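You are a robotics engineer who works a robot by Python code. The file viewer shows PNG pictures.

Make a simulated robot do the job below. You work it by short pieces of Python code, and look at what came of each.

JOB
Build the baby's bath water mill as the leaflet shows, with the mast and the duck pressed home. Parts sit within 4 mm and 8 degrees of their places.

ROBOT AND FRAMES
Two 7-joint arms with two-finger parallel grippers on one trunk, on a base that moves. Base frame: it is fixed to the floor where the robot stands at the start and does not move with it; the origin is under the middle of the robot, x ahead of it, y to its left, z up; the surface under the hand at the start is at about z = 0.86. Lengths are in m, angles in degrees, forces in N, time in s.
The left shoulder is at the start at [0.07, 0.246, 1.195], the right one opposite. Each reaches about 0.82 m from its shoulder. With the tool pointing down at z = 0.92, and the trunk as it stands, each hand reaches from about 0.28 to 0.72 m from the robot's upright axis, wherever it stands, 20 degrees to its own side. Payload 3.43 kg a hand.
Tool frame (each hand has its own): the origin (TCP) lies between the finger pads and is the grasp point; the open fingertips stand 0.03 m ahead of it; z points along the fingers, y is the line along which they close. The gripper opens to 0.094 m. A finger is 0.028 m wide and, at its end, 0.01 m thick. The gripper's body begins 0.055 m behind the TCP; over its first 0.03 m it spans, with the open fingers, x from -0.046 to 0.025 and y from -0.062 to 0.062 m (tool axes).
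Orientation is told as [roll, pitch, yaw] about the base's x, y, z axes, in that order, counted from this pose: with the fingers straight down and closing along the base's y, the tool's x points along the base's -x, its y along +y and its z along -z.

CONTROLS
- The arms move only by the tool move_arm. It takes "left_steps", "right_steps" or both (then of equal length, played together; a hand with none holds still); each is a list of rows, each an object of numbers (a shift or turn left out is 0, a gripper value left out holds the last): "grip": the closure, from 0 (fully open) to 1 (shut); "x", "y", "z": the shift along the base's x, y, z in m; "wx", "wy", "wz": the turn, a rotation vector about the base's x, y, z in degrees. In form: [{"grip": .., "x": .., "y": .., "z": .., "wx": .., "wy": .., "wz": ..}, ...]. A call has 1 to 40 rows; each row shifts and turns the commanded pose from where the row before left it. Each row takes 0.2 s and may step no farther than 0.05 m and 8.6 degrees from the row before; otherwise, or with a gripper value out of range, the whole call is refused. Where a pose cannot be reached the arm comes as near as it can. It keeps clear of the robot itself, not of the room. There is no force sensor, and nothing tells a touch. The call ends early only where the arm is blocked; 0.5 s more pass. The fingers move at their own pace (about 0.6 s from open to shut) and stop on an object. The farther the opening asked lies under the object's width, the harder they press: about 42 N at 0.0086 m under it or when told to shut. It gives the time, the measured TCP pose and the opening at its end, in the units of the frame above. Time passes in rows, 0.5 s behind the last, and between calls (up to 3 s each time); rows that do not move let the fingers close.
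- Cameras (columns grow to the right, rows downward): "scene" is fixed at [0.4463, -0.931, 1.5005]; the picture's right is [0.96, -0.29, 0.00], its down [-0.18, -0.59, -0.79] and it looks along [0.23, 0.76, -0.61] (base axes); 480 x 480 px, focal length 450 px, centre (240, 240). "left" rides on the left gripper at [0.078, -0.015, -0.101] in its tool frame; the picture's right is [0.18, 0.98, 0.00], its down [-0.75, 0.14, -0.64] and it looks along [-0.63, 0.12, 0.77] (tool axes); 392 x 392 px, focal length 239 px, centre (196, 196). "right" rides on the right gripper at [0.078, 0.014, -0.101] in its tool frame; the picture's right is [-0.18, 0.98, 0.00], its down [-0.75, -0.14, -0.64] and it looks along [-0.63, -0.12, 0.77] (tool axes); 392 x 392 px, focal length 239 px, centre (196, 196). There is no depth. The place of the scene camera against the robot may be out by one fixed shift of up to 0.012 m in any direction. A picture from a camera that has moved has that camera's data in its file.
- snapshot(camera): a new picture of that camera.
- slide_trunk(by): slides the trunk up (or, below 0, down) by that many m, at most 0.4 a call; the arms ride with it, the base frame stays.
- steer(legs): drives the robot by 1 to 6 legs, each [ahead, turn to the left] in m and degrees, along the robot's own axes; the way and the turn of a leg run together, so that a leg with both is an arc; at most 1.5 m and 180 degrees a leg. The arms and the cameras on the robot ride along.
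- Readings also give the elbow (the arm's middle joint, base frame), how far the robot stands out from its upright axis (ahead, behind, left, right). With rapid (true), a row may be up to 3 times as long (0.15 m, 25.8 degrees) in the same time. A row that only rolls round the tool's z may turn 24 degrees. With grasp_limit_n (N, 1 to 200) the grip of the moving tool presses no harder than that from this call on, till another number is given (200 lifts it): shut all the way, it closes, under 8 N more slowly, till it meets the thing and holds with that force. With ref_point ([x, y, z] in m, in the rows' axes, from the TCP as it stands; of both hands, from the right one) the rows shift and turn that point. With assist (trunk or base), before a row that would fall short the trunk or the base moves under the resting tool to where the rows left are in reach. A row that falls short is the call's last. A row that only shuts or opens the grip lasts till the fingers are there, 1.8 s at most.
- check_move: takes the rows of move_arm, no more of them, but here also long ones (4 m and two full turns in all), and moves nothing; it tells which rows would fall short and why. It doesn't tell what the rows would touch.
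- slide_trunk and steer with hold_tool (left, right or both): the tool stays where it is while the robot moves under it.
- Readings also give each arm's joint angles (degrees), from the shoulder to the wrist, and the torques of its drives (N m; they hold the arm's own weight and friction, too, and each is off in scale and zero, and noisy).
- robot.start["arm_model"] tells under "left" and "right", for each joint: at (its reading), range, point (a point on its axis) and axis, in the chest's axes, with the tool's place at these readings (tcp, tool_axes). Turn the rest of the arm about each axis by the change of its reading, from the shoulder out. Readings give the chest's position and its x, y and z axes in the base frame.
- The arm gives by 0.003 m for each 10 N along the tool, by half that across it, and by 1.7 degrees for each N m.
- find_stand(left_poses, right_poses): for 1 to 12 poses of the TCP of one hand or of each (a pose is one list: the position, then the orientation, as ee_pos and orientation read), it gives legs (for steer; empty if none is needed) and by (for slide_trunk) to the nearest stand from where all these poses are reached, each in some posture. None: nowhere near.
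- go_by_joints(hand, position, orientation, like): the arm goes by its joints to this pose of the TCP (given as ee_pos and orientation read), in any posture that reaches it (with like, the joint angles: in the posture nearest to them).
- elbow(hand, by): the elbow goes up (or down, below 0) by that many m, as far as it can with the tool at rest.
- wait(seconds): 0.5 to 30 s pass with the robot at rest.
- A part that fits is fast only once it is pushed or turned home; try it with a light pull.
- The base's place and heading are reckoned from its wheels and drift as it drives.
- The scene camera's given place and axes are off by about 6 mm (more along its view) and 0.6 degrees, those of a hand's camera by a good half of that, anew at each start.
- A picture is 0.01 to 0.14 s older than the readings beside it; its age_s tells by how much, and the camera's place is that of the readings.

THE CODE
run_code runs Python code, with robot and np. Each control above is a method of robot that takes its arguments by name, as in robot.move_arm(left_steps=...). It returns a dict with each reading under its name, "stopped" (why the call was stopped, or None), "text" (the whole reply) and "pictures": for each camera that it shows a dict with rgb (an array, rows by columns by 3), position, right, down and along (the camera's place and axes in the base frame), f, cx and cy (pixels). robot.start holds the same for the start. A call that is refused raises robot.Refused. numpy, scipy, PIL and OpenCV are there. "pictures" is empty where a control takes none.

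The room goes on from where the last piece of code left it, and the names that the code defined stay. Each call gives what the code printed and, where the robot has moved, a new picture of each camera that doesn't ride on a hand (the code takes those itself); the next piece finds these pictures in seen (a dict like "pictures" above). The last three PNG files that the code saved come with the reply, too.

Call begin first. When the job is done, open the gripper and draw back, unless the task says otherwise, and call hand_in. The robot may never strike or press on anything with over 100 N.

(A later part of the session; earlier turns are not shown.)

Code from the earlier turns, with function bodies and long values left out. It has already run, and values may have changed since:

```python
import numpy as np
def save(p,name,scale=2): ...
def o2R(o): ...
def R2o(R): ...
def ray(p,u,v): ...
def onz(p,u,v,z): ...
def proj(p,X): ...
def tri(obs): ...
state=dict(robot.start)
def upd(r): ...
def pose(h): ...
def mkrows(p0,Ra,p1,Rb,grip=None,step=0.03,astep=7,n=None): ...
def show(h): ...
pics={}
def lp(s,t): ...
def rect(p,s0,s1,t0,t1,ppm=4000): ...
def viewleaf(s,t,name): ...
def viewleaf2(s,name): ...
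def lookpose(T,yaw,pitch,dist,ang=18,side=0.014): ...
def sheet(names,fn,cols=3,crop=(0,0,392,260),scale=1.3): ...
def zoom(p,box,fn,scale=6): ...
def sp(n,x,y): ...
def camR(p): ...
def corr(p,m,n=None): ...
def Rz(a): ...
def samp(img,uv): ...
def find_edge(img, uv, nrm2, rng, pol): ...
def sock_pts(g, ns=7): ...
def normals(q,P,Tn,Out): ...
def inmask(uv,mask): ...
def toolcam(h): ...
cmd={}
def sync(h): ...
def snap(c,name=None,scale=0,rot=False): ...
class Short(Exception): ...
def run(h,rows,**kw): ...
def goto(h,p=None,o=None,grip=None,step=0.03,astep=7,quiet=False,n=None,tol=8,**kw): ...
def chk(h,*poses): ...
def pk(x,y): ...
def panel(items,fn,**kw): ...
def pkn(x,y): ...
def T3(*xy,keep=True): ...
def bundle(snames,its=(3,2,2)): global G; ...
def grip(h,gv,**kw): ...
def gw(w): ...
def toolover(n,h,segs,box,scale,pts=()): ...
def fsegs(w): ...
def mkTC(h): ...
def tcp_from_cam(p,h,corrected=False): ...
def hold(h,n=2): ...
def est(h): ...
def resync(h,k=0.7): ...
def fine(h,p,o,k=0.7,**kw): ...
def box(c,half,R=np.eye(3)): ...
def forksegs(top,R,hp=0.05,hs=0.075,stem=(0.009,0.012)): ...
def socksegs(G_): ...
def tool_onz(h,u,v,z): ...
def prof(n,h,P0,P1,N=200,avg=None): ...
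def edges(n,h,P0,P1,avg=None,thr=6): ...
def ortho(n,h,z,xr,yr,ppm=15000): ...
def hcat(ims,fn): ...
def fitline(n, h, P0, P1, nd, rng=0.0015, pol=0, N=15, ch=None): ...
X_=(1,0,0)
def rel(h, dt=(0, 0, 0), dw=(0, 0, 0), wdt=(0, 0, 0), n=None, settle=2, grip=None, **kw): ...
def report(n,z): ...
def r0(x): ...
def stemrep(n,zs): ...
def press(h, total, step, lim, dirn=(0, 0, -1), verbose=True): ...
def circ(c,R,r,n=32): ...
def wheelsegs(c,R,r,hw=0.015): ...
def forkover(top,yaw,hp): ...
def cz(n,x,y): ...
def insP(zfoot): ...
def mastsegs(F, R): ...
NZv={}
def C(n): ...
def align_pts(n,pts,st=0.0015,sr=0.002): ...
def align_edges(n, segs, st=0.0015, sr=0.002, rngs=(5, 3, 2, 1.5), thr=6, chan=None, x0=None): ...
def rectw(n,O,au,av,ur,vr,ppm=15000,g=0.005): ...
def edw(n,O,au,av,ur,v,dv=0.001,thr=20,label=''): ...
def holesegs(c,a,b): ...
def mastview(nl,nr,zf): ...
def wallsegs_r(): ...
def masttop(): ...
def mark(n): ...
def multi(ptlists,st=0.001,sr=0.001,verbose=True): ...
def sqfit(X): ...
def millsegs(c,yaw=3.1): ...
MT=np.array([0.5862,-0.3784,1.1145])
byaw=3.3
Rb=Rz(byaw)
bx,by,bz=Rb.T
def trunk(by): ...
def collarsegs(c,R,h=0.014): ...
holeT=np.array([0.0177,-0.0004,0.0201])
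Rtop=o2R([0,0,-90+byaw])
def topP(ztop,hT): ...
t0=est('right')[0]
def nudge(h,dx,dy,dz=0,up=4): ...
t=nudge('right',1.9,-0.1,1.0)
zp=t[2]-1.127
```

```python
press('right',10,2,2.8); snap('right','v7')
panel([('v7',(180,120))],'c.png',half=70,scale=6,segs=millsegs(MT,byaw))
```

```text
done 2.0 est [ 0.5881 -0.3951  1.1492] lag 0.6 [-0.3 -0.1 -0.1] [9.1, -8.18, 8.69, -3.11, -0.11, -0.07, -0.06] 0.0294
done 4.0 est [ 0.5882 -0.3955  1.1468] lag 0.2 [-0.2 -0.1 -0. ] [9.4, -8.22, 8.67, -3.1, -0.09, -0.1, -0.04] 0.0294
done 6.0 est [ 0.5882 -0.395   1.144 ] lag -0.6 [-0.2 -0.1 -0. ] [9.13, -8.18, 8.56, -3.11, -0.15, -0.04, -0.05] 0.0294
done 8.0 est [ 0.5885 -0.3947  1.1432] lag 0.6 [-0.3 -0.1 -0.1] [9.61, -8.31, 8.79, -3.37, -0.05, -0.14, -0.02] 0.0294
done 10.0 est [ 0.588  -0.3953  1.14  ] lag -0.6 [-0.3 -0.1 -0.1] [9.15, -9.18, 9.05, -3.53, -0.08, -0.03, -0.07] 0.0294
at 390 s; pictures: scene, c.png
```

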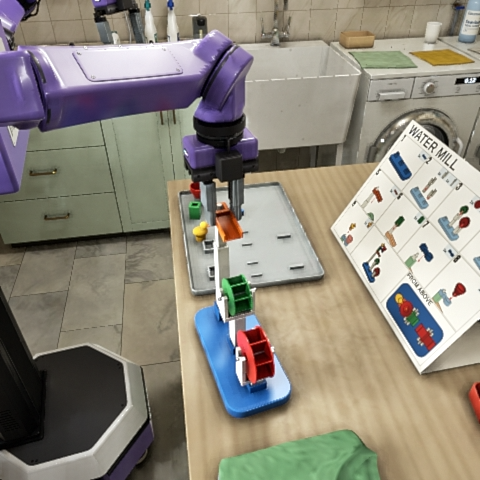

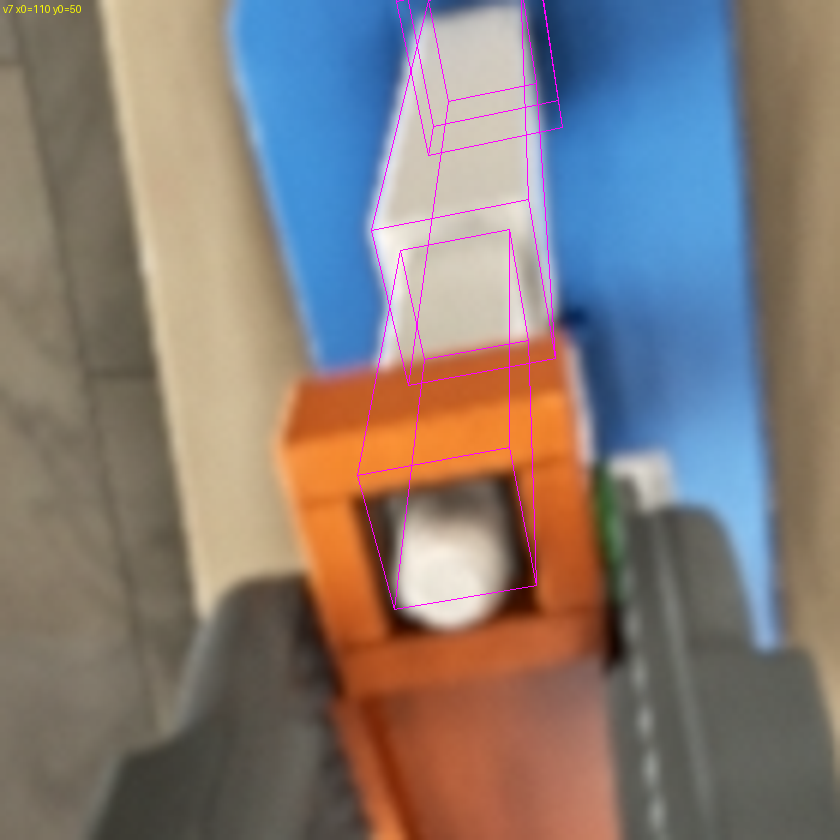

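```python
press('right',51,8.5,2.8); press('right',10,2,2.6); snap('right','v8'); snap('scene','s19')
panel([('v8',(185,150))],'c.png',half=90,scale=5,segs=millsegs(MT,byaw))
panel([('s19',MT-[0,0,0.06])],'b.png',half=60,scale=7,segs=millsegs(MT,byaw))
```

```text
done 8.5 est [ 0.5876 -0.3955  1.1323] lag 0.2 [-0.3 -0.1 -0.1] [9.09, -8.27, 8.65, -3.16, -0.15, -0.05, -0.08] 0.0294
done 17.0 est [ 0.5879 -0.3959  1.1234] lag -0.2 [-0.3 -0.1  0. ] [9.23, -8.23, 9.01, -3.15, -0.14, -0.09, 0.02] 0.0294
done 25.5 est [ 0.5881 -0.3946  1.1159] lag 0.8 [-0.3 -0.1 -0. ] [9.86, -8.25, 8.61, -2.54, -0.12, -0.1, -0.02] 0.0294
done 34.0 est [ 0.5878 -0.3955  1.1072] lag 0.6 [-0.3 -0.2 -0.1] [9.65, -8.2, 8.52, -2.49, -0.14, -0.06, -0.05] 0.0294
done 42.5 est [ 0.5874 -0.3962  1.0978] lag -0.3 [-0.2 -0.1 -0. ] [9.4, -8.18, 8.6, -2.5, -0.14, -0.04, -0.06] 0.0294
done 51.0 est [ 0.5882 -0.3946  1.09  ] lag 0.4 [-0.3 -0.2  0. ] [9.47, -8.09, 8.57, -2.3, -0.11, -0.09, -0.03] 0.0294
done 2.0 est [ 0.5876 -0.3947  1.0875] lag -0.1 [-0.2 -0.2 -0.2] [9.32, -8.16, 8.47, -2.03, 0.12, -0.23, -0.03] 0.0294
done 4.0 est [ 0.588  -0.3946  1.0866] lag 1.0 [-0.2 -0.2 -0.1] [9.23, -8.91, 8.76, -2.55, -0.04, -0.1, -0.05] 0.0294
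done 6.0 est [ 0.5878 -0.3955  1.0845] lag 0.9 [-0.3 -0.1 -0.1] [9.23, -8.87, 8.79, -2.5, -0.12, -0.02, -0.06] 0.0294
done 8.0 est [ 0.587  -0.3955  1.0837] lag 2.1 [-0.3 -0.2 -0. ] [9.38, -7.76, 7.97, -2.07, 0.0, -0.13, -0.03] 0.0294
done 10.0 est [ 0.5869 -0.3956  1.0836] lag 4.0 [-0.2 -0.3 -0. ] [7.3, -7.57, 6.19, -1.88, -0.01, -0.27, -0.04] 0.0294
at 401 s; pictures: scene, c.png, b.png
```

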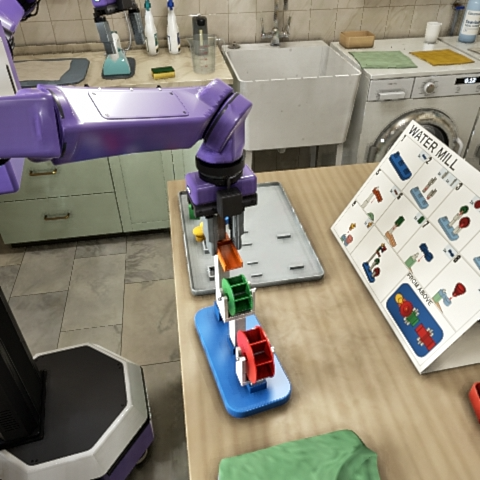

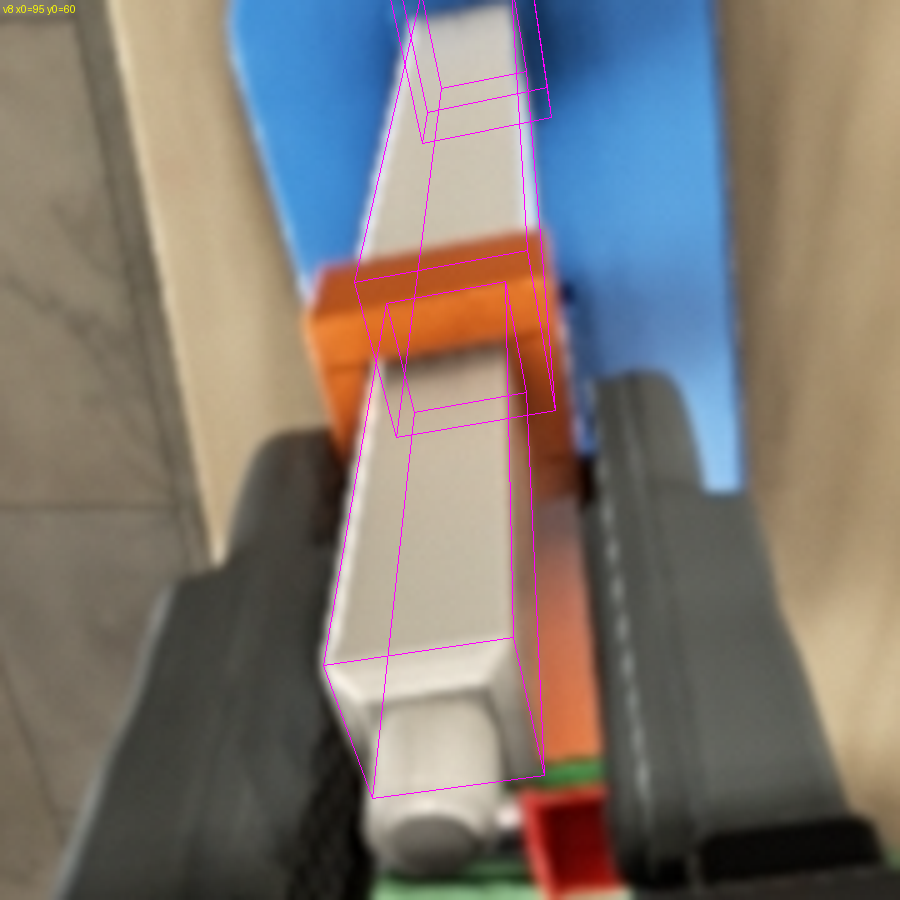

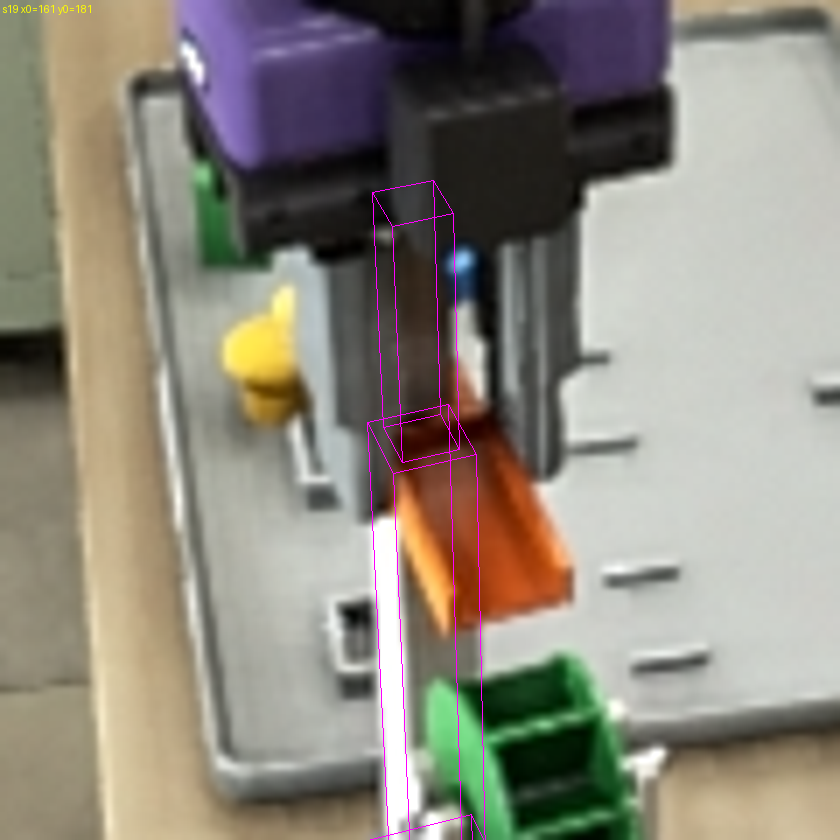

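```python
rel('right',(0,0,-3))
grip('right',gw(0.05))
goto('right',cmd['right'][0]+[0,0,0.10],None,step=0.015,quiet=True)
goto('right',[*MT[:2],1.185],None,quiet=True); hold('right',3); snap('right','v9')
goto('right',[0.66,-0.26,1.20],[0,0,-60],quiet=True)
goto('right',[0.65,-0.10,1.08],[0,0,20],quiet=True)
spC=np.array([0.6078,-0.0231,0.8993]); Rs=Rz(-21.9)
gsp=spC+[0,0,0.0155]+Rs@[0,0.004,0]
goto('right',gsp+[0,0,0.09],[0,0,68.1],grip=gw(0.045),quiet=True)
fine('right',gsp+[0,0,0.035],[0,0,68.1]); snap('right','x0')
panel([('v9',(180,110))],'a.png',half=70,scale=6,segs=millsegs(MT,byaw)+collarsegs(np.array([*MT[:2],1.0635]),Rb))
panel([('x0',spC)],'b.png',half=70,scale=6,segs=collarsegs(spC,Rs,0.034))
```

```text
cmd [ 0.5874 -0.3952  1.0826] est [ 0.5869 -0.3955  1.0837] err [-0.5 -0.3  1.1] [-0.22 -0.19 -0.05] w 0.0294
width 0.0501
resync [ 1.5  0.2 -1.4] [ 0.22 -0.02  0.11]
at [ 0.6101 -0.0194  0.9498] err [0.8 0.  0. ] [-0.22  0.22  0.07] q [96.3, 17.7, 66.0, 93.8, -62.0, -80.3, 28.5]
at 415 s; pictures: scene, a.png, b.png
```

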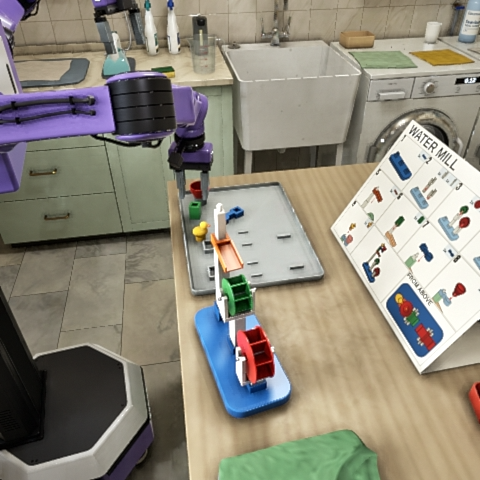

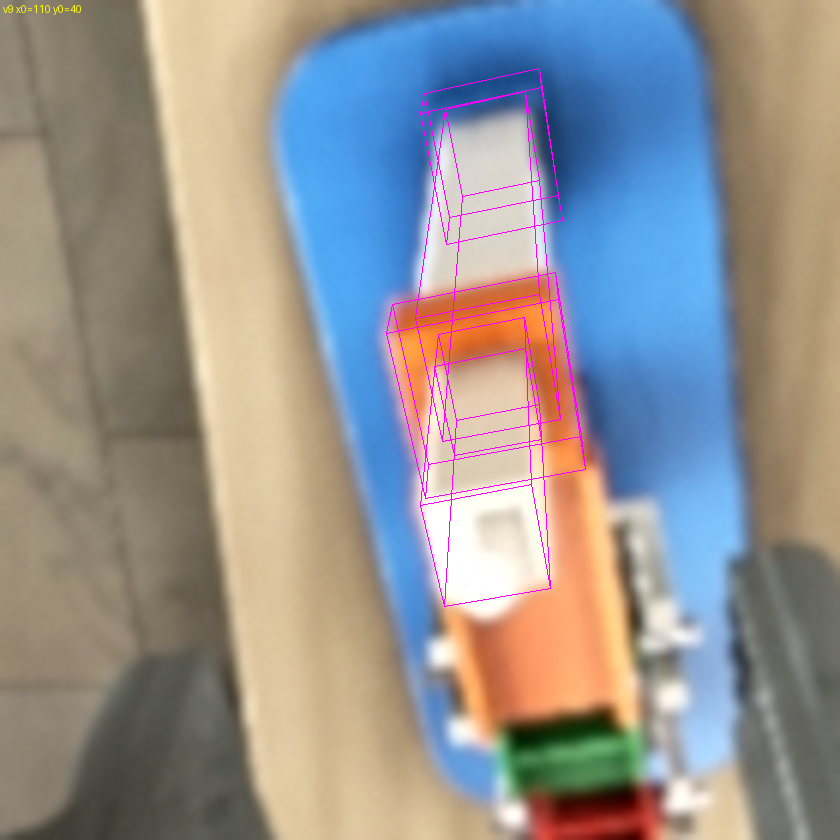

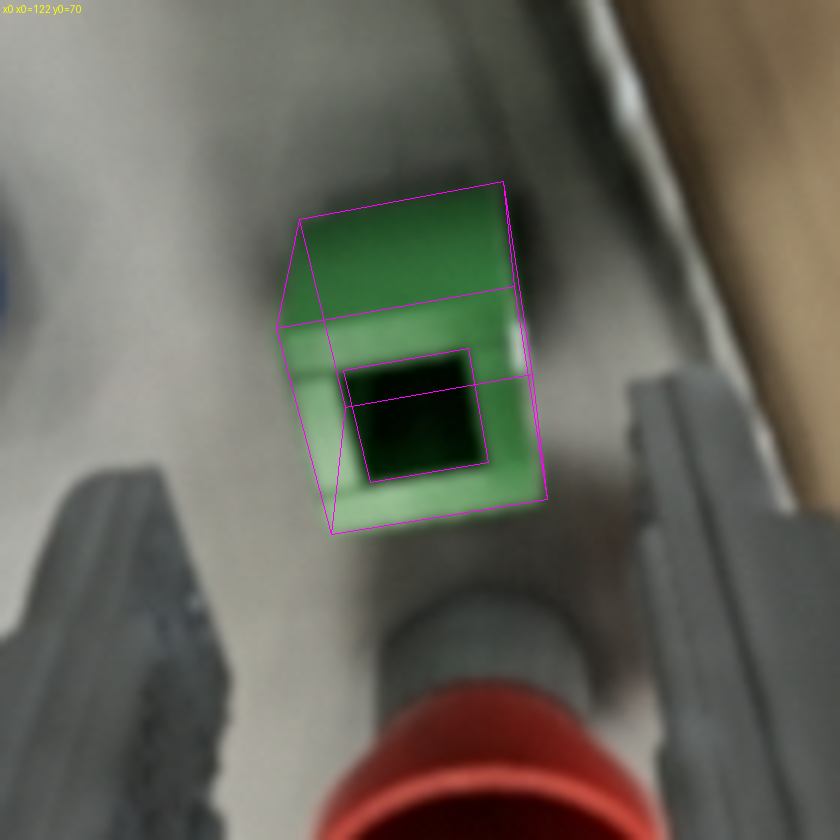

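```python
def segdist(a,b,c,d):
    P=a+np.linspace(0,1,40)[:,None]*(b-a);Q=c+np.linspace(0,1,40)[:,None]*(d-c); return np.linalg.norm(P[:,None]-Q[None],axis=2).min()
def armclear(h='right'):
    t,R=pose(h); el=np.array(state[h+'_elbow']); wr=t-0.19*R[:,2]; sh=np.array(state['chest position'])+[0.07,-0.246 if h=='right' else 0.246,0]
    m0=np.array([*MT[:2],0.9]);m1=np.array([*MT[:2],1.17]); print('elbow',el,'to mast: upper %.3f fore %.3f'%(segdist(sh,el,m0,m1),segdist(el,wr,m0,m1)))
armclear()
goto('right',gsp,None,step=0.008); hold('right'); tg,Rg=est('right'); print(tg,'in tool',Rg.T@(spC-tg)); armclear(); snap('right','x1')
grip('right',1,grasp_limit_n=20); snap('right','x2')
goto('right',gsp+[0,0,0.02],None,step=0.007,quiet=True)
goto('right',gsp+[0.01,-0.02,0.08],None,step=0.02); hold('right'); snap('right','x3')
zc=tg[2]-spC[2]
hcat([ortho(n,'right',zc,(-0.015,0.04),(-0.022,0.022),ppm=11000) for n in('x1','x2','x3')],'a.png')
```

```text
elbow [ 0.4954 -0.3096  1.2662] to mast: upper 0.149 fore 0.149
right cmd [ 0.6093 -0.0194  0.9148] [ 0.   0.  68.1] err [ 0.1 -0.6  0.6] [-0.2  0.3  0.1] w 0.0453 q [93.0, 16.5, 64.5, 91.7, -65.7, -77.4, 27.5]
[ 0.6088 -0.0198  0.9157] in tool [ 0.0034 -0.0003  0.0164]
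elbow [ 0.4966 -0.304   1.2469] to mast: upper 0.140 fore 0.140
width 0.0257
right cmd [ 0.6193 -0.0394  0.9948] [ 0.   0.  68.1] err [-0.8 -0.2  2.5] [-0.2  0.3  0.1] w 0.0257 q [102.5, 21.8, 67.0, 96.6, -55.5, -84.3, 26.8]
at 422 s; pictures: scene, a.png
```

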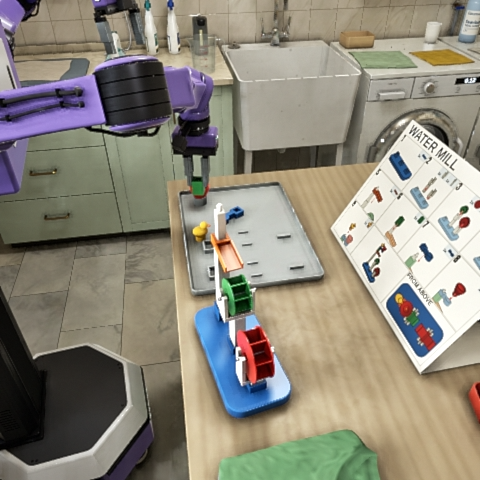

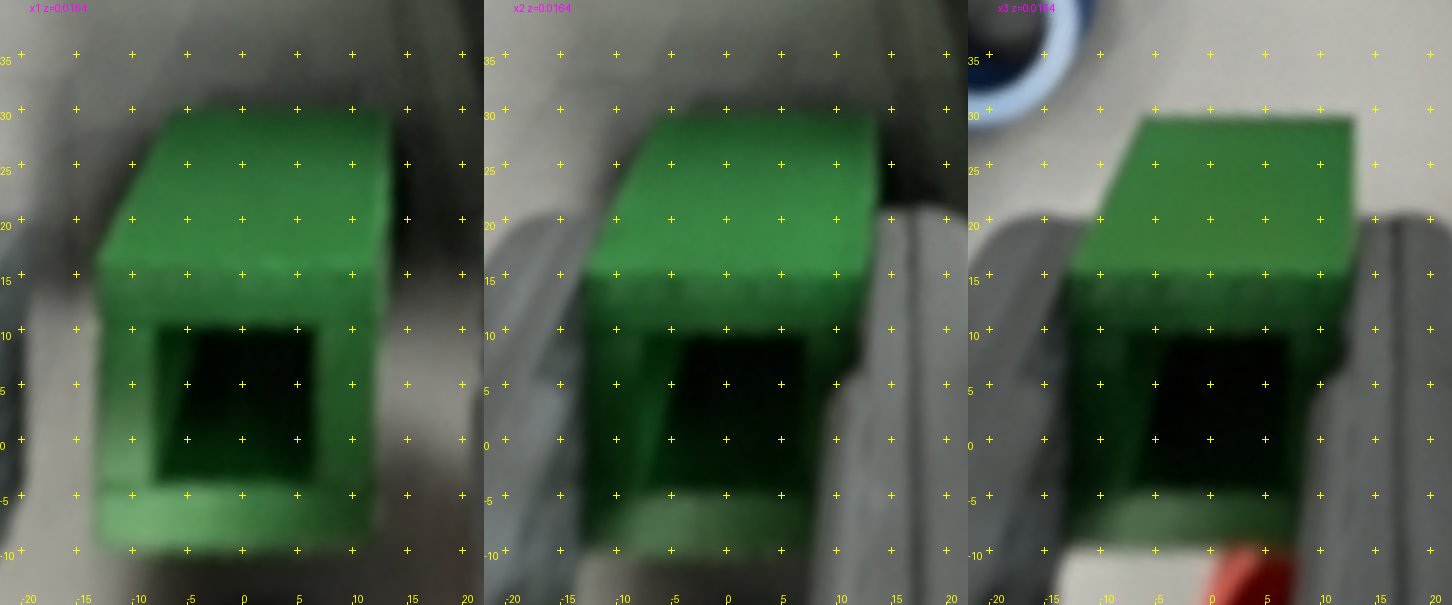

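```python
botT=np.array([0.0022,-0.00035,0.0504])
goto('right',[0.65,-0.12,1.12],[0,0,20],quiet=True)
goto('right',[0.66,-0.26,1.22],[0,0,-50],quiet=True)
goto('right',topP(1.165,botT),Rtop,quiet=True)
fine('right',topP(1.133,botT),Rtop,step=0.012); snap('right','x4'); snap('scene','s20')
t,R=tcp_from_cam(pics['x4'],'right')
sg=millsegs(MT,byaw)+collarsegs(np.array([*MT[:2],1.0635]),Rb)
panel([('x4',(180,110))],'a.png',half=60,scale=7,segs=sg)
panel([('s20',MT)],'b.png',half=40,scale=10,segs=sg+collarsegs(t+R@botT+[0,0,0.034],Rb,0.034))
```

```text
resync [ 0.5 -0.9  1.7] [0.08 0.27 0.2 ]
at [ 0.5878 -0.3804  1.1823] err [ 1.1  0.2 -1.1] [-0.01 -0.21 -0.28] q [167.6, 60.6, 18.7, 107.5, -29.2, -103.1, 143.6]
at 431 s; pictures: scene, a.png, b.png
```

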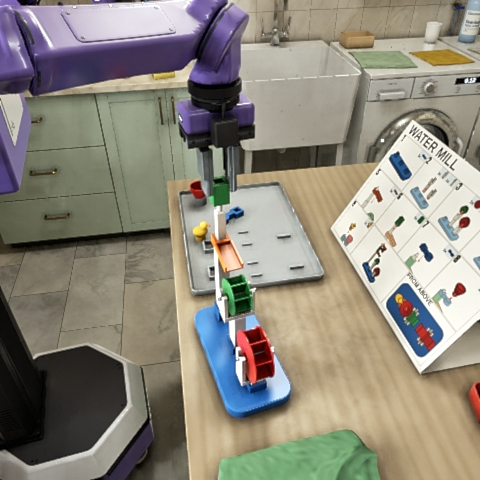

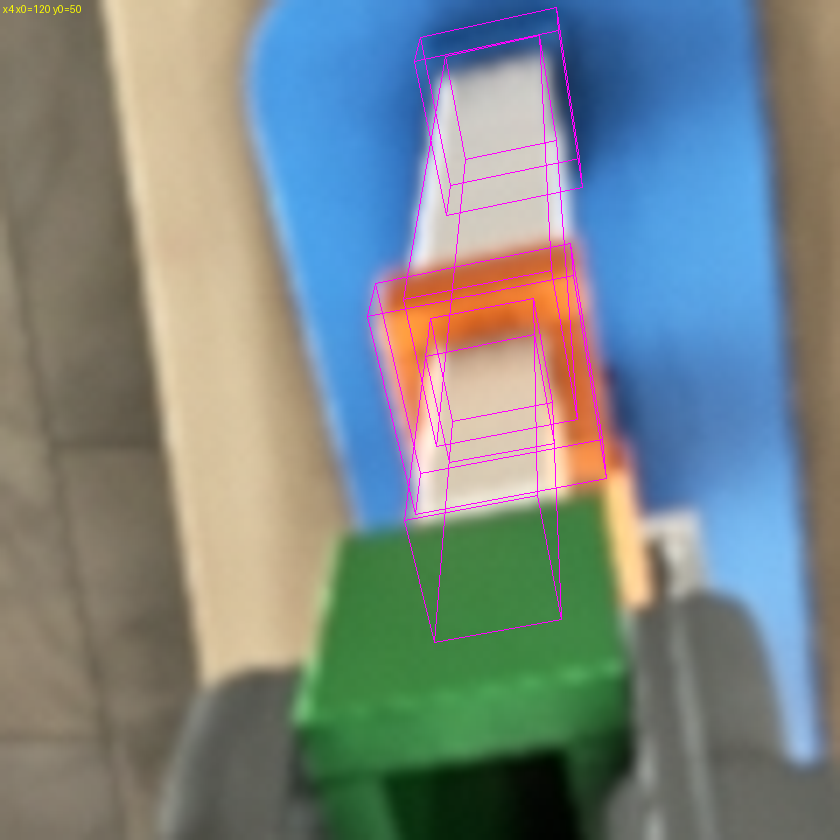

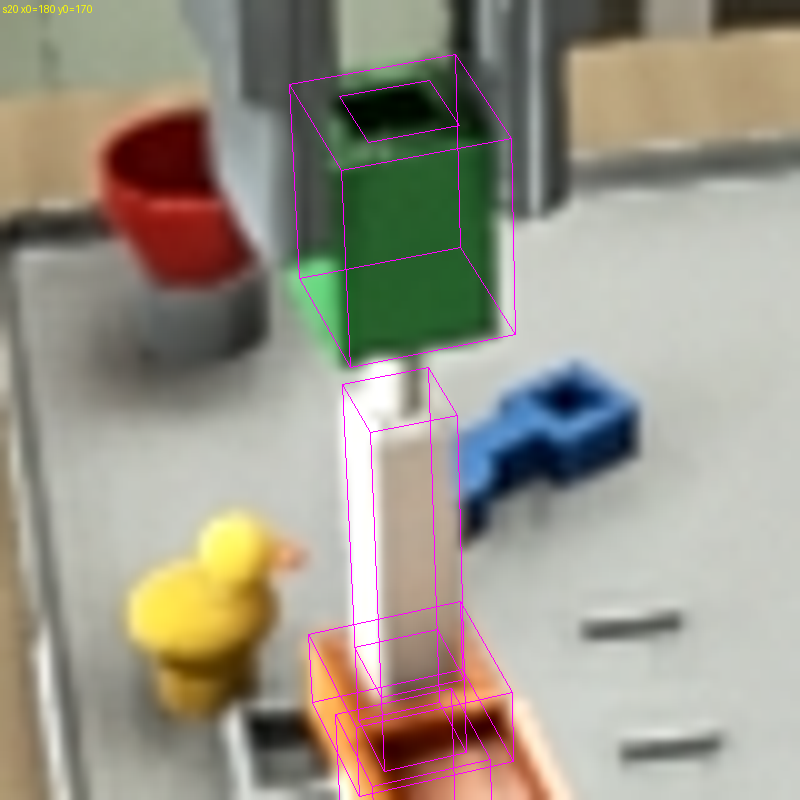

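```python
def locate(n,ztop,zbot,chan=(1,0,-1),pol=-1):
    # align the view on a collar (outer 26 mm) that sits on the mast
    V=lambda x,y,z:np.array([*MT[:2],z])+Rb@[x,y,0]
    h=0.0130
    segs=[(V(-h,h,zbot),V(h,h,zbot),by,pol),(V(-h,h,ztop),V(-h,-0.002,ztop),-bx,pol),(V(h,h,ztop),V(h,-0.005,ztop),bx,pol)]
    align_edges(n,segs,st=0.0008,sr=0.001,rngs=(3,2,1.5),chan=chan)
    t,R=tcp_from_cam(pics[n],'right'); return t+NZv[n][:3],R
for n in('v9','x4'):
    t,R=locate(n,1.0635,1.0497); print(t)
print('spacer bottom vs mast',(Rb.T@(t+R@botT-MT)*1e3).round(2))
hcat([rectw('v9',[*MT[:2],1.0635],bx,by,(-0.022,0.022),(-0.02,0.025)),rectw('x4',[*MT[:2],1.0635],bx,by,(-0.022,0.022),(-0.02,0.025)),rectw('v9',MT,bx,by,(-0.015,0.015),(-0.02,0.025))],'a.png')
```

```text
v9 nz [ 0.  -0.2 -0.4] [-0. -0. -0.] used 21 / 21 rms 0.21
[ 0.5868 -0.3784  1.1863]
x4 nz [-0.9 -0.5 -0.1] [-0.01  0.01 -0.  ] used 21 / 21 rms 0.18
[ 0.5871 -0.3812  1.1816]
spacer bottom vs mast [ 0.55 -0.62 16.7 ]
at 431 s; pictures: a.png
```

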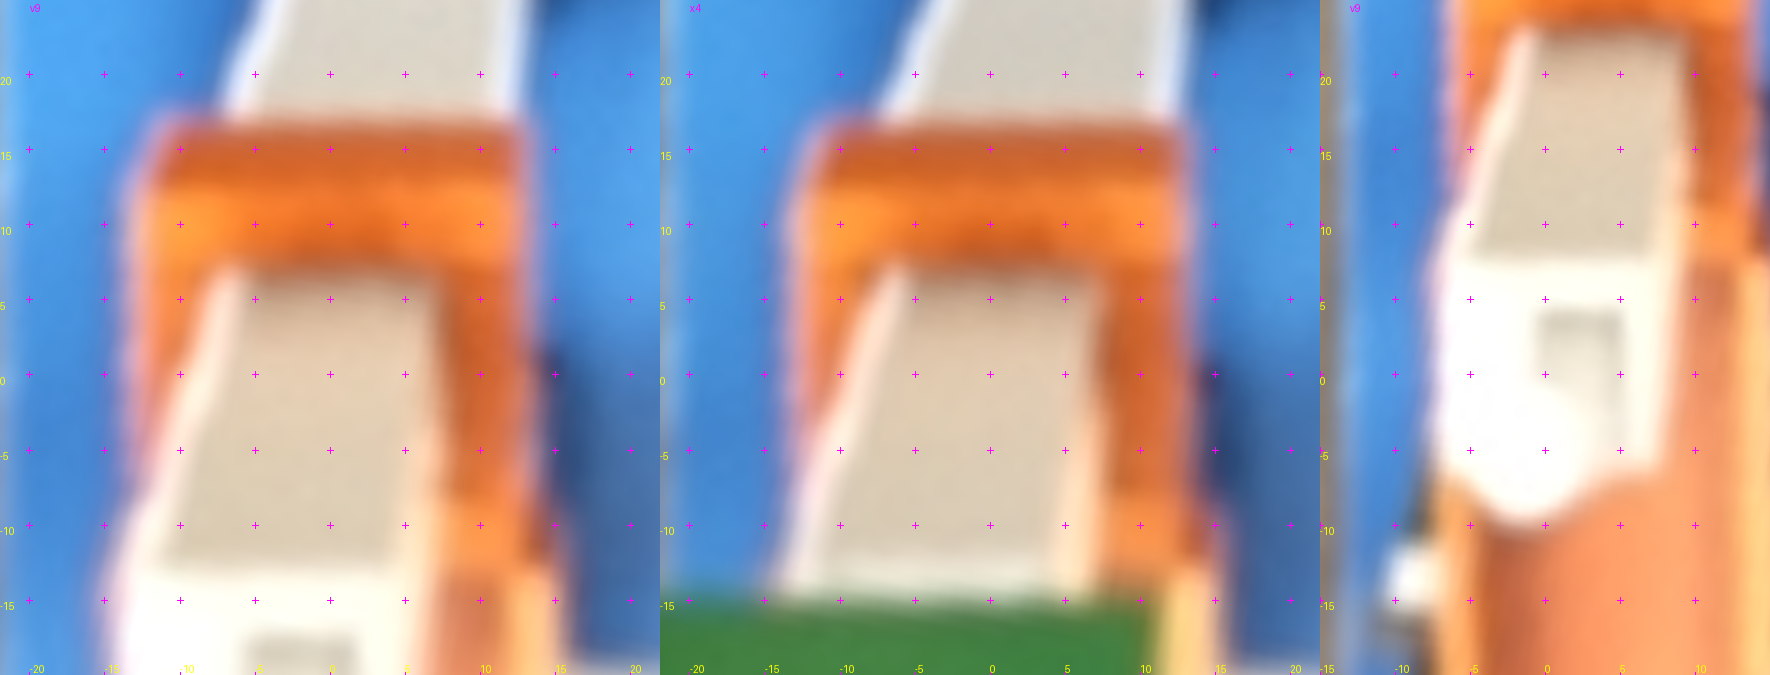

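```python
rel('right',wdt=(-0.3,1.0,-13.5),n=5); snap('right','x5')
t,R=locate('x5',1.0635,1.0497); off=Rb.T@(t+R@botT-MT)*1e3-[0.2,0.5,0]; print('spacer bottom vs mast',off.round(2))
if np.abs(off[:2]).max()>0.45:
    nudge('right',-off[1],-off[0]); snap('right','x5')
    t,R=locate('x5',1.0635,1.0497); off=Rb.T@(t+R@botT-MT)*1e3-[0.2,0.5,0]; print('spacer bottom vs mast',off.round(2))
panel([('x5',(180,110))],'a.png',half=60,scale=7,segs=sg)
```

```text
cmd [ 0.5864 -0.3796  1.1699] est [ 0.586  -0.3792  1.1699] err [-0.3  0.3 -0. ] [-0.05 -0.2  -0.22] w 0.0257
x5 nz [ 0.5  0.4 -0.6] [ 0.01 -0.01  0.  ] used 21 / 21 rms 0.16
spacer bottom vs mast [-0.64  0.52  4.37]
cmd [ 0.587  -0.3801  1.1739] est [ 0.587  -0.3795  1.1738] err [-0.1  0.5 -0.1] [-0.05 -0.24 -0.27] w 0.0257
cmd [ 0.587  -0.3801  1.1699] est [ 0.5872 -0.38    1.1709] err [0.2 0.  1. ] [-0.05 -0.18 -0.27] w 0.0257
x5 nz [-0.9  0.4 -0.4] [ 0.01  0.01 -0.  ] used 21 / 21 rms 0.14
spacer bottom vs mast [-0.19 -0.32  5.21]
at 434 s; pictures: scene, a.png
```

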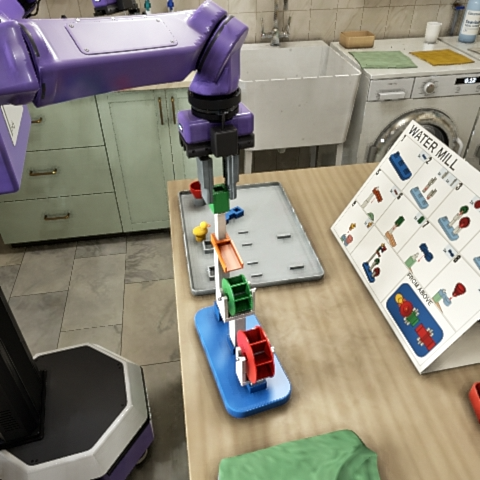

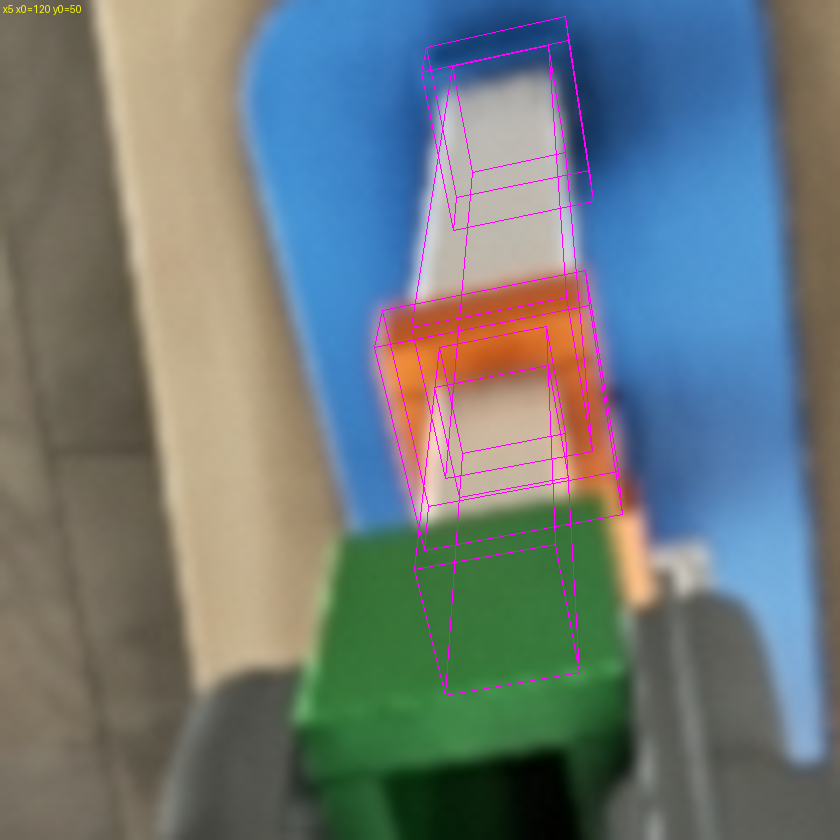

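```python
t=press('right',12,2,2.8)
if t[2]<1.1605:
    t=press('right',40,8,2.8); t=press('right',10,2,2.6)
print('spacer bottom z',t[2]-botT[2])
snap('right','x6'); snap('scene','s21')
panel([('x6',(185,140))],'c.png',half=80,scale=5,segs=millsegs(MT,byaw))
panel([('s21',MT-[0,0,0.04])],'b.png',half=60,scale=7)
```

```text
done 2.0 est [ 0.5866 -0.3797  1.1674] lag -0.5 [-0.  -0.2 -0.3] [9.89, -7.85, 8.4, -3.41, -0.1, -0.09, 0.02] 0.0257
done 4.0 est [ 0.5852 -0.3788  1.1668] lag 0.9 [-0.1 -0.2 -0.3] [9.7, -7.79, 8.4, -3.79, -0.1, -0.14, -0.08] 0.0257
done 6.0 est [ 0.5861 -0.3795  1.165 ] lag 1.1 [-0.2 -0.3 -0.2] [7.51, -8.11, 7.23, -2.75, 0.06, 0.11, -0.06] 0.0257
done 8.0 est [ 0.5862 -0.3792  1.1654] lag 3.5 [-0.3 -0.4 -0.2] [6.87, -6.69, 5.66, -1.89, 0.2, 0.25, 0.02] 0.0257
spacer bottom z 1.1150460422125634
at 437 s; pictures: scene, c.png, b.png
```

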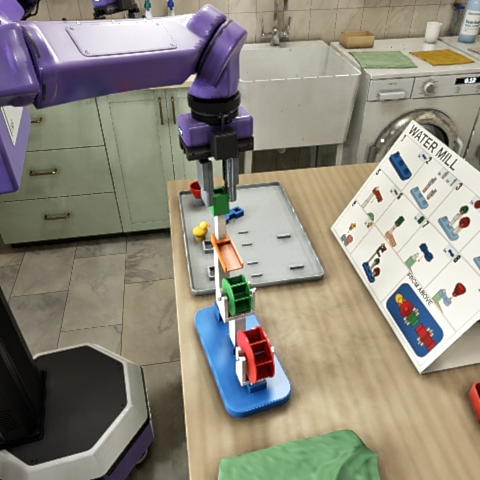

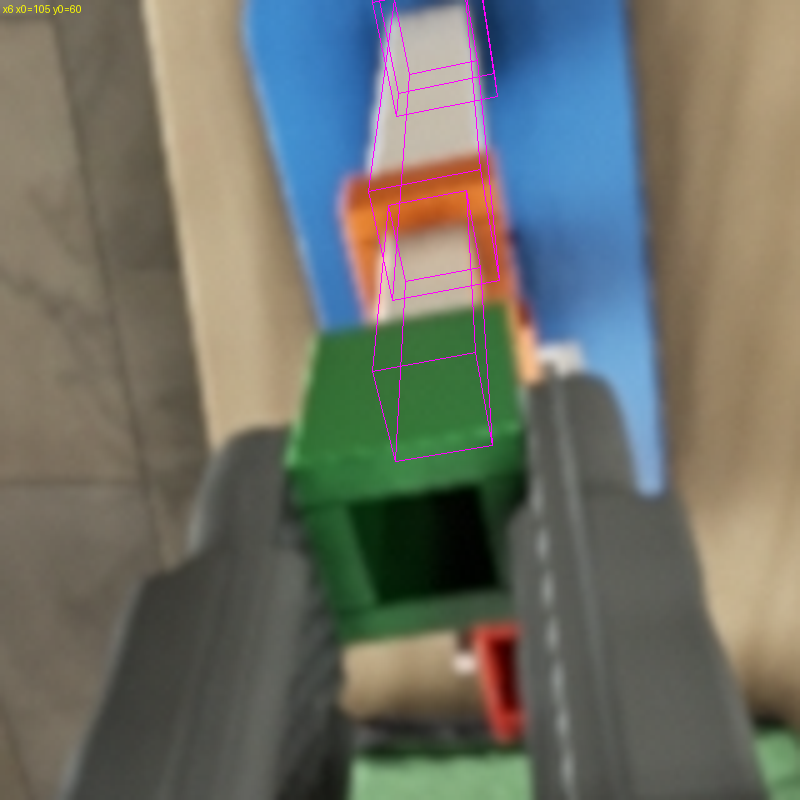

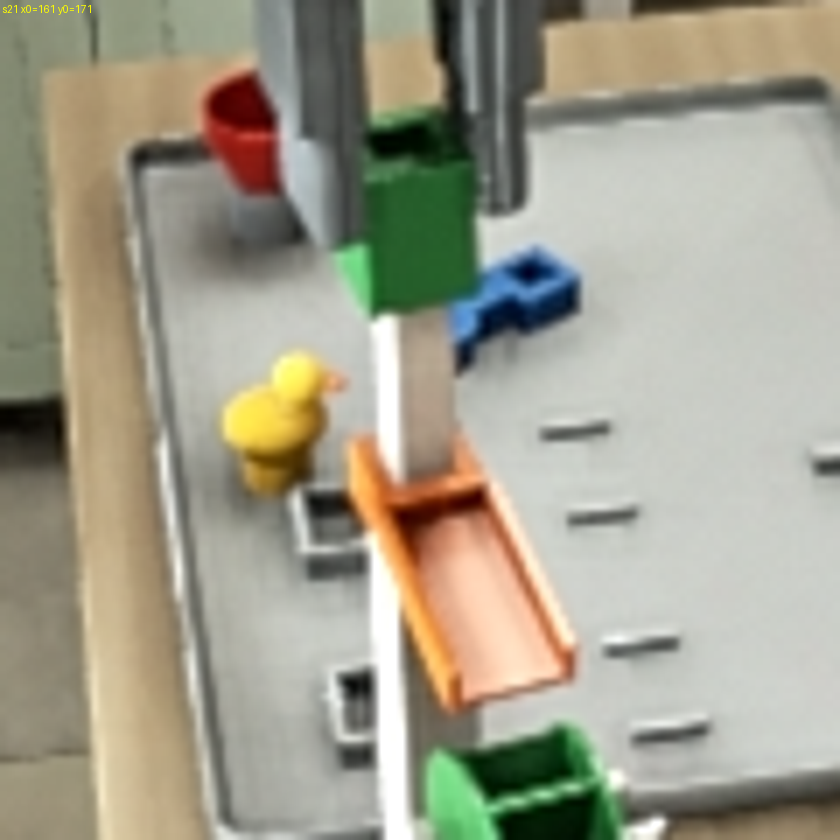

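```python
t,R=locate('x6',1.0635,1.0497); off=Rb.T@(t+R@botT-MT)*1e3-[0.2,0.5,0]; print('spacer bottom vs mast',off.round(2), R2o(R))
hcat([ortho(n,'right',0.0504,(-0.0,0.035),(-0.02,0.02)) for n in('x3','x6')],'a.png')
for n in('x3','x4','x6'):
    fitline(n,'right',(0.015,-0.010,0.0504),(0.015,0.010,0.0504),X_,rng=0.002)
    edges(n,'right',(0.0152,-0.02,0.045),(0.0152,0.02,0.045),avg=(0,0,0.002),thr=30)
O=MT-by*0.007
hcat([rectw('s21',MT-by*0.013,bx,bz,(-0.03,0.025),(-0.03,0.04),ppm=12000),rectw('s21',O,bx,bz,(-0.03,0.025),(-0.03,0.04),ppm=12000)],'b.png')
edw('s21',MT-by*0.013,bx,bz,(-0.03,0.025),0.008,0.003,thr=10,label='spacer front'); edw('s21',O,bx,bz,(-0.03,0.025),-0.02,0.005,thr=10,label='mast front'); edw('s21',MT-by*0.013,bz,bx,(-0.015,0.045),0.0,0.004,thr=10,label='spacer z')
```

```text
x6 nz [ 0.2  0.1 -0.5] [ 0. -0.  0.] used 21 / 21 rms 0.15
spacer bottom vs mast [-0.4  -0.1   0.31] [  0.3897  -0.2286 -86.8638]
x3 mid [15.5433  0.     50.4   ] angle 0.04 rms 0.02
x3 y -13.0(-89) 12.3(+125)
x4 mid [15.52  0.   50.4 ] angle 0.01 rms 0.04
x4 y -12.7(-98) 12.3(+142) 15.0(-107)
x6 mid [15.5567  0.     50.4   ] angle -0.04 rms 0.03
x6 y -12.6(-86) 12.1(+92) 13.6(-82) 14.9(+67)
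s21 spacer front at 8: -17.1(-30) -13.4(-80) 11.0(+79) 14.2(-12) 16.7(-14) 20.0(-14) 22.5(-10) 24.7(+31)
s21 mast front at -20: -29.5(-12) -27.0(-22) -23.7(+36) -20.7(-10) -18.7(+13) -11.3(+52) -8.2(+11) -6.1(-99) -3.7(+10) 6.9(-69) 11.1(+25) 15.4(+17) 24.7(+10)
s21 spacer z at 0: -1.0(-41) 34.9(-19) 38.5(-20) 44.7(+12)
at 437 s; pictures: a.png, b.png
```

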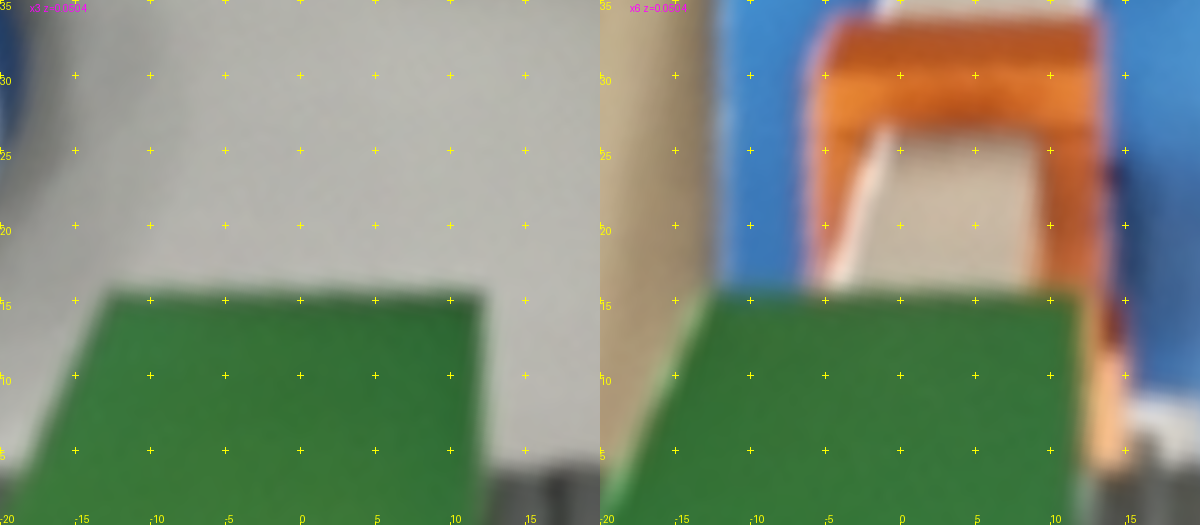

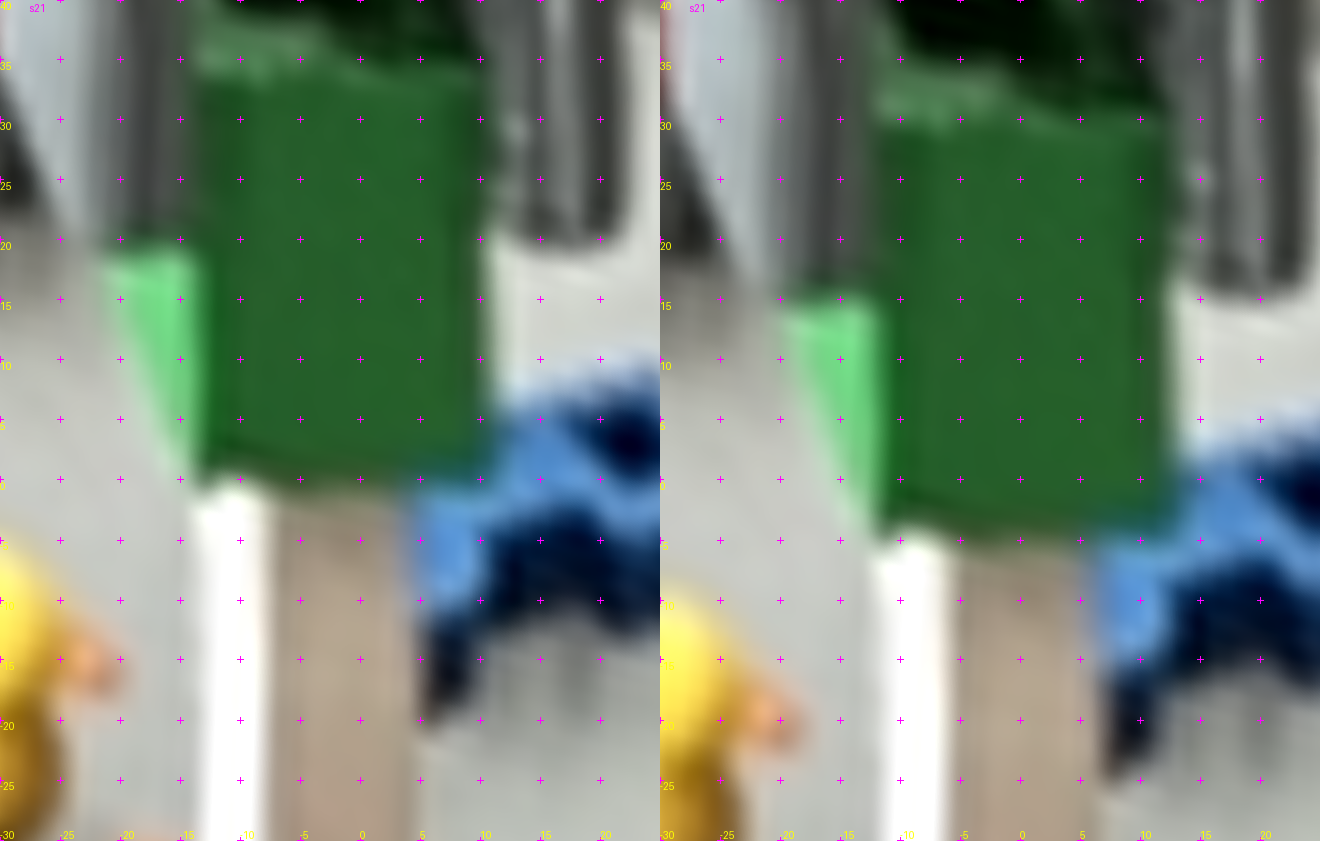

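```python
botT=np.array([0.00255,-0.0003,0.0504])
def sprep(n):
    snap('right',n); t,R=locate(n,1.0635,1.0497); off=Rb.T@(t+R@botT-MT)*1e3-[0.2,0.5,0]; print('>> spacer bottom vs mast',off.round(2), R2o(R).round(2)); return off
rel('right',(0,0,-9),n=3)
rel('right',(-0.1,0.8,0),(0,0,-0.2),settle=0); rel('right',(0,0,4.0),n=2); off=sprep('x7')
for k in range(2):
    e_=off[:2]-[0.2,0]
    if np.abs(e_).max()<0.3: break
    nudge('right',-e_[1],-e_[0]); off=sprep('x7')
t=press('right',10,2,2.8); off=sprep('x8')
```

```text
cmd [ 0.587  -0.3801  1.1709] est [ 0.5874 -0.3795  1.1718] err [0.3 0.6 0.9] [ 0.04 -0.22 -0.32] w 0.0257
cmd [ 0.5878 -0.3801  1.1709] est [ 0.5862 -0.3801  1.1707] err [-1.6 -0.  -0.2] [ 0.03 -0.18 -0.  ] w 0.0257
cmd [ 0.5878 -0.3801  1.1669] est [ 0.587  -0.381   1.1677] err [-0.9 -0.9  0.8] [ 0.   -0.23 -0.03] w 0.0257
x7 nz [ 0.6  0.7 -1. ] [ 0.01 -0.01  0.  ] used 21 / 21 rms 0.24
>> spacer bottom vs mast [ 0.37 -0.52  1.71] [  0.24   0.03 -86.54]
cmd [ 0.5876 -0.3796  1.1709] est [ 0.5874 -0.3801  1.1711] err [-0.3 -0.5  0.2] [ 0.06 -0.2   0.07] w 0.0257
cmd [ 0.5876 -0.3796  1.1669] est [ 0.5874 -0.3804  1.1674] err [-0.3 -0.8  0.5] [-0.04 -0.22  0.03] w 0.0257
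x7 nz [-0.4  0.7 -0.5] [ 0.01  0.01 -0.  ] used 21 / 21 rms 0.20
>> spacer bottom vs mast [0.15 0.01 1.73] [  0.23  -0.03 -86.45]
done 2.0 est [ 0.5867 -0.3799  1.1644] lag -0.5 [-0.  -0.3  0.1] [9.29, -7.7, 7.96, -2.84, 0.12, -0.06, 0.0] 0.0257
done 4.0 est [ 0.587  -0.38    1.1624] lag -0.5 [ 0.  -0.1  0. ] [9.22, -7.8, 8.7, -3.53, 0.04, -0.07, -0.04] 0.0257
done 6.0 est [ 0.5874 -0.3792  1.1612] lag 0.3 [-0.1 -0.2 -0. ] [9.51, -8.3, 8.89, -3.01, 0.17, 0.19, -0.02] 0.0257
done 8.0 est [ 0.5877 -0.3791  1.1595] lag 0.6 [-0.  -0.3 -0. ] [9.24, -7.75, 8.45, -3.31, -0.07, -0.02, -0.06] 0.0257
done 10.0 est [ 0.5881 -0.38    1.1567] lag -0.2 [-0.  -0.2 -0. ] [9.63, -7.85, 8.62, -3.4, -0.02, -0.12, -0.03] 0.0257
x8 nz [-1.  -0.1 -0.2] [-0.    0.01 -0.  ] used 21 / 21 rms 0.17
>> spacer bottom vs mast [ 0.54 -0.48 -9.28] [  0.18  -0.02 -86.5 ]
at 445 s; pictures: scene
```

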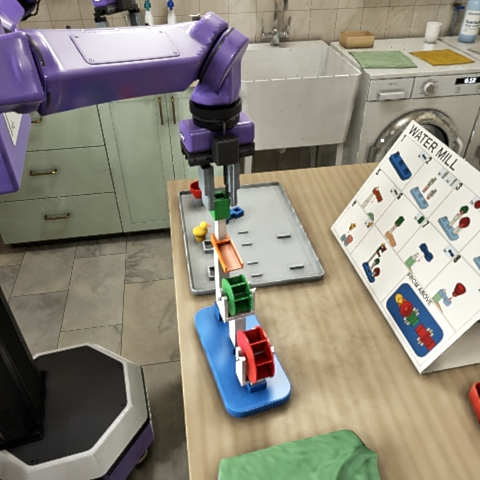

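```python
t=press('right',36,6,2.8); t=press('right',10,2,2.6)
print('spacer bottom z',t[2]-botT[2])
snap('right','x9'); snap('scene','s22')
panel([('x9',(185,150))],'c.png',half=80,scale=5,segs=millsegs(MT,byaw))
panel([('s22',MT-[0,0,0.04])],'b.png',half=60,scale=7)
```

```text
done 6.0 est [ 0.587  -0.3802  1.151 ] lag 0.1 [ 0.  -0.2  0. ] [9.13, -7.82, 8.51, -3.19, -0.14, -0.04, -0.07] 0.0257
done 12.0 est [ 0.5868 -0.3797  1.1459] lag 1.0 [-0.  -0.2  0. ] [9.03, -7.8, 8.35, -3.08, -0.1, -0.01, -0.04] 0.0257
done 18.0 est [ 0.5868 -0.3797  1.1382] lag -0.7 [-0.  -0.2  0.1] [9.87, -7.89, 8.29, -2.7, 0.11, 0.06, -0.07] 0.0257
done 24.0 est [ 0.5877 -0.3799  1.1328] lag -0.1 [-0.  -0.1  0. ] [9.36, -7.79, 8.5, -2.88, -0.07, -0.01, -0.04] 0.0257
done 30.0 est [ 0.5875 -0.3798  1.1276] lag 0.7 [ 0.  -0.1  0. ] [9.17, -7.88, 9.11, -2.31, 0.21, 0.37, -0.01] 0.0257
done 36.0 est [ 0.5866 -0.3808  1.1213] lag 0.4 [-0.  -0.2  0.1] [9.67, -7.85, 8.37, -2.43, 0.23, -0.06, 0.0] 0.0257
done 2.0 est [ 0.5867 -0.3799  1.1193] lag 0.4 [-0.  -0.2  0.1] [9.58, -7.66, 8.1, -2.16, 0.14, -0.09, 0.02] 0.0257
done 4.0 est [ 0.5868 -0.3791  1.118 ] lag 1.1 [-0.1 -0.2  0. ] [9.81, -7.61, 8.81, -2.16, 0.25, 0.14, -0.04] 0.0257
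done 6.0 est [ 0.5874 -0.3808  1.1156] lag 0.7 [-0.  -0.1  0.1] [8.67, -8.39, 8.37, -2.83, 0.11, 0.01, -0.07] 0.0257
done 8.0 est [ 0.5873 -0.3807  1.1155] lag 2.6 [-0.  -0.2  0.1] [7.49, -6.9, 6.54, -1.66, 0.18, 0.15, -0.06] 0.0257
spacer bottom z 1.0651141695057773
at 455 s; pictures: scene, c.png, b.png
```

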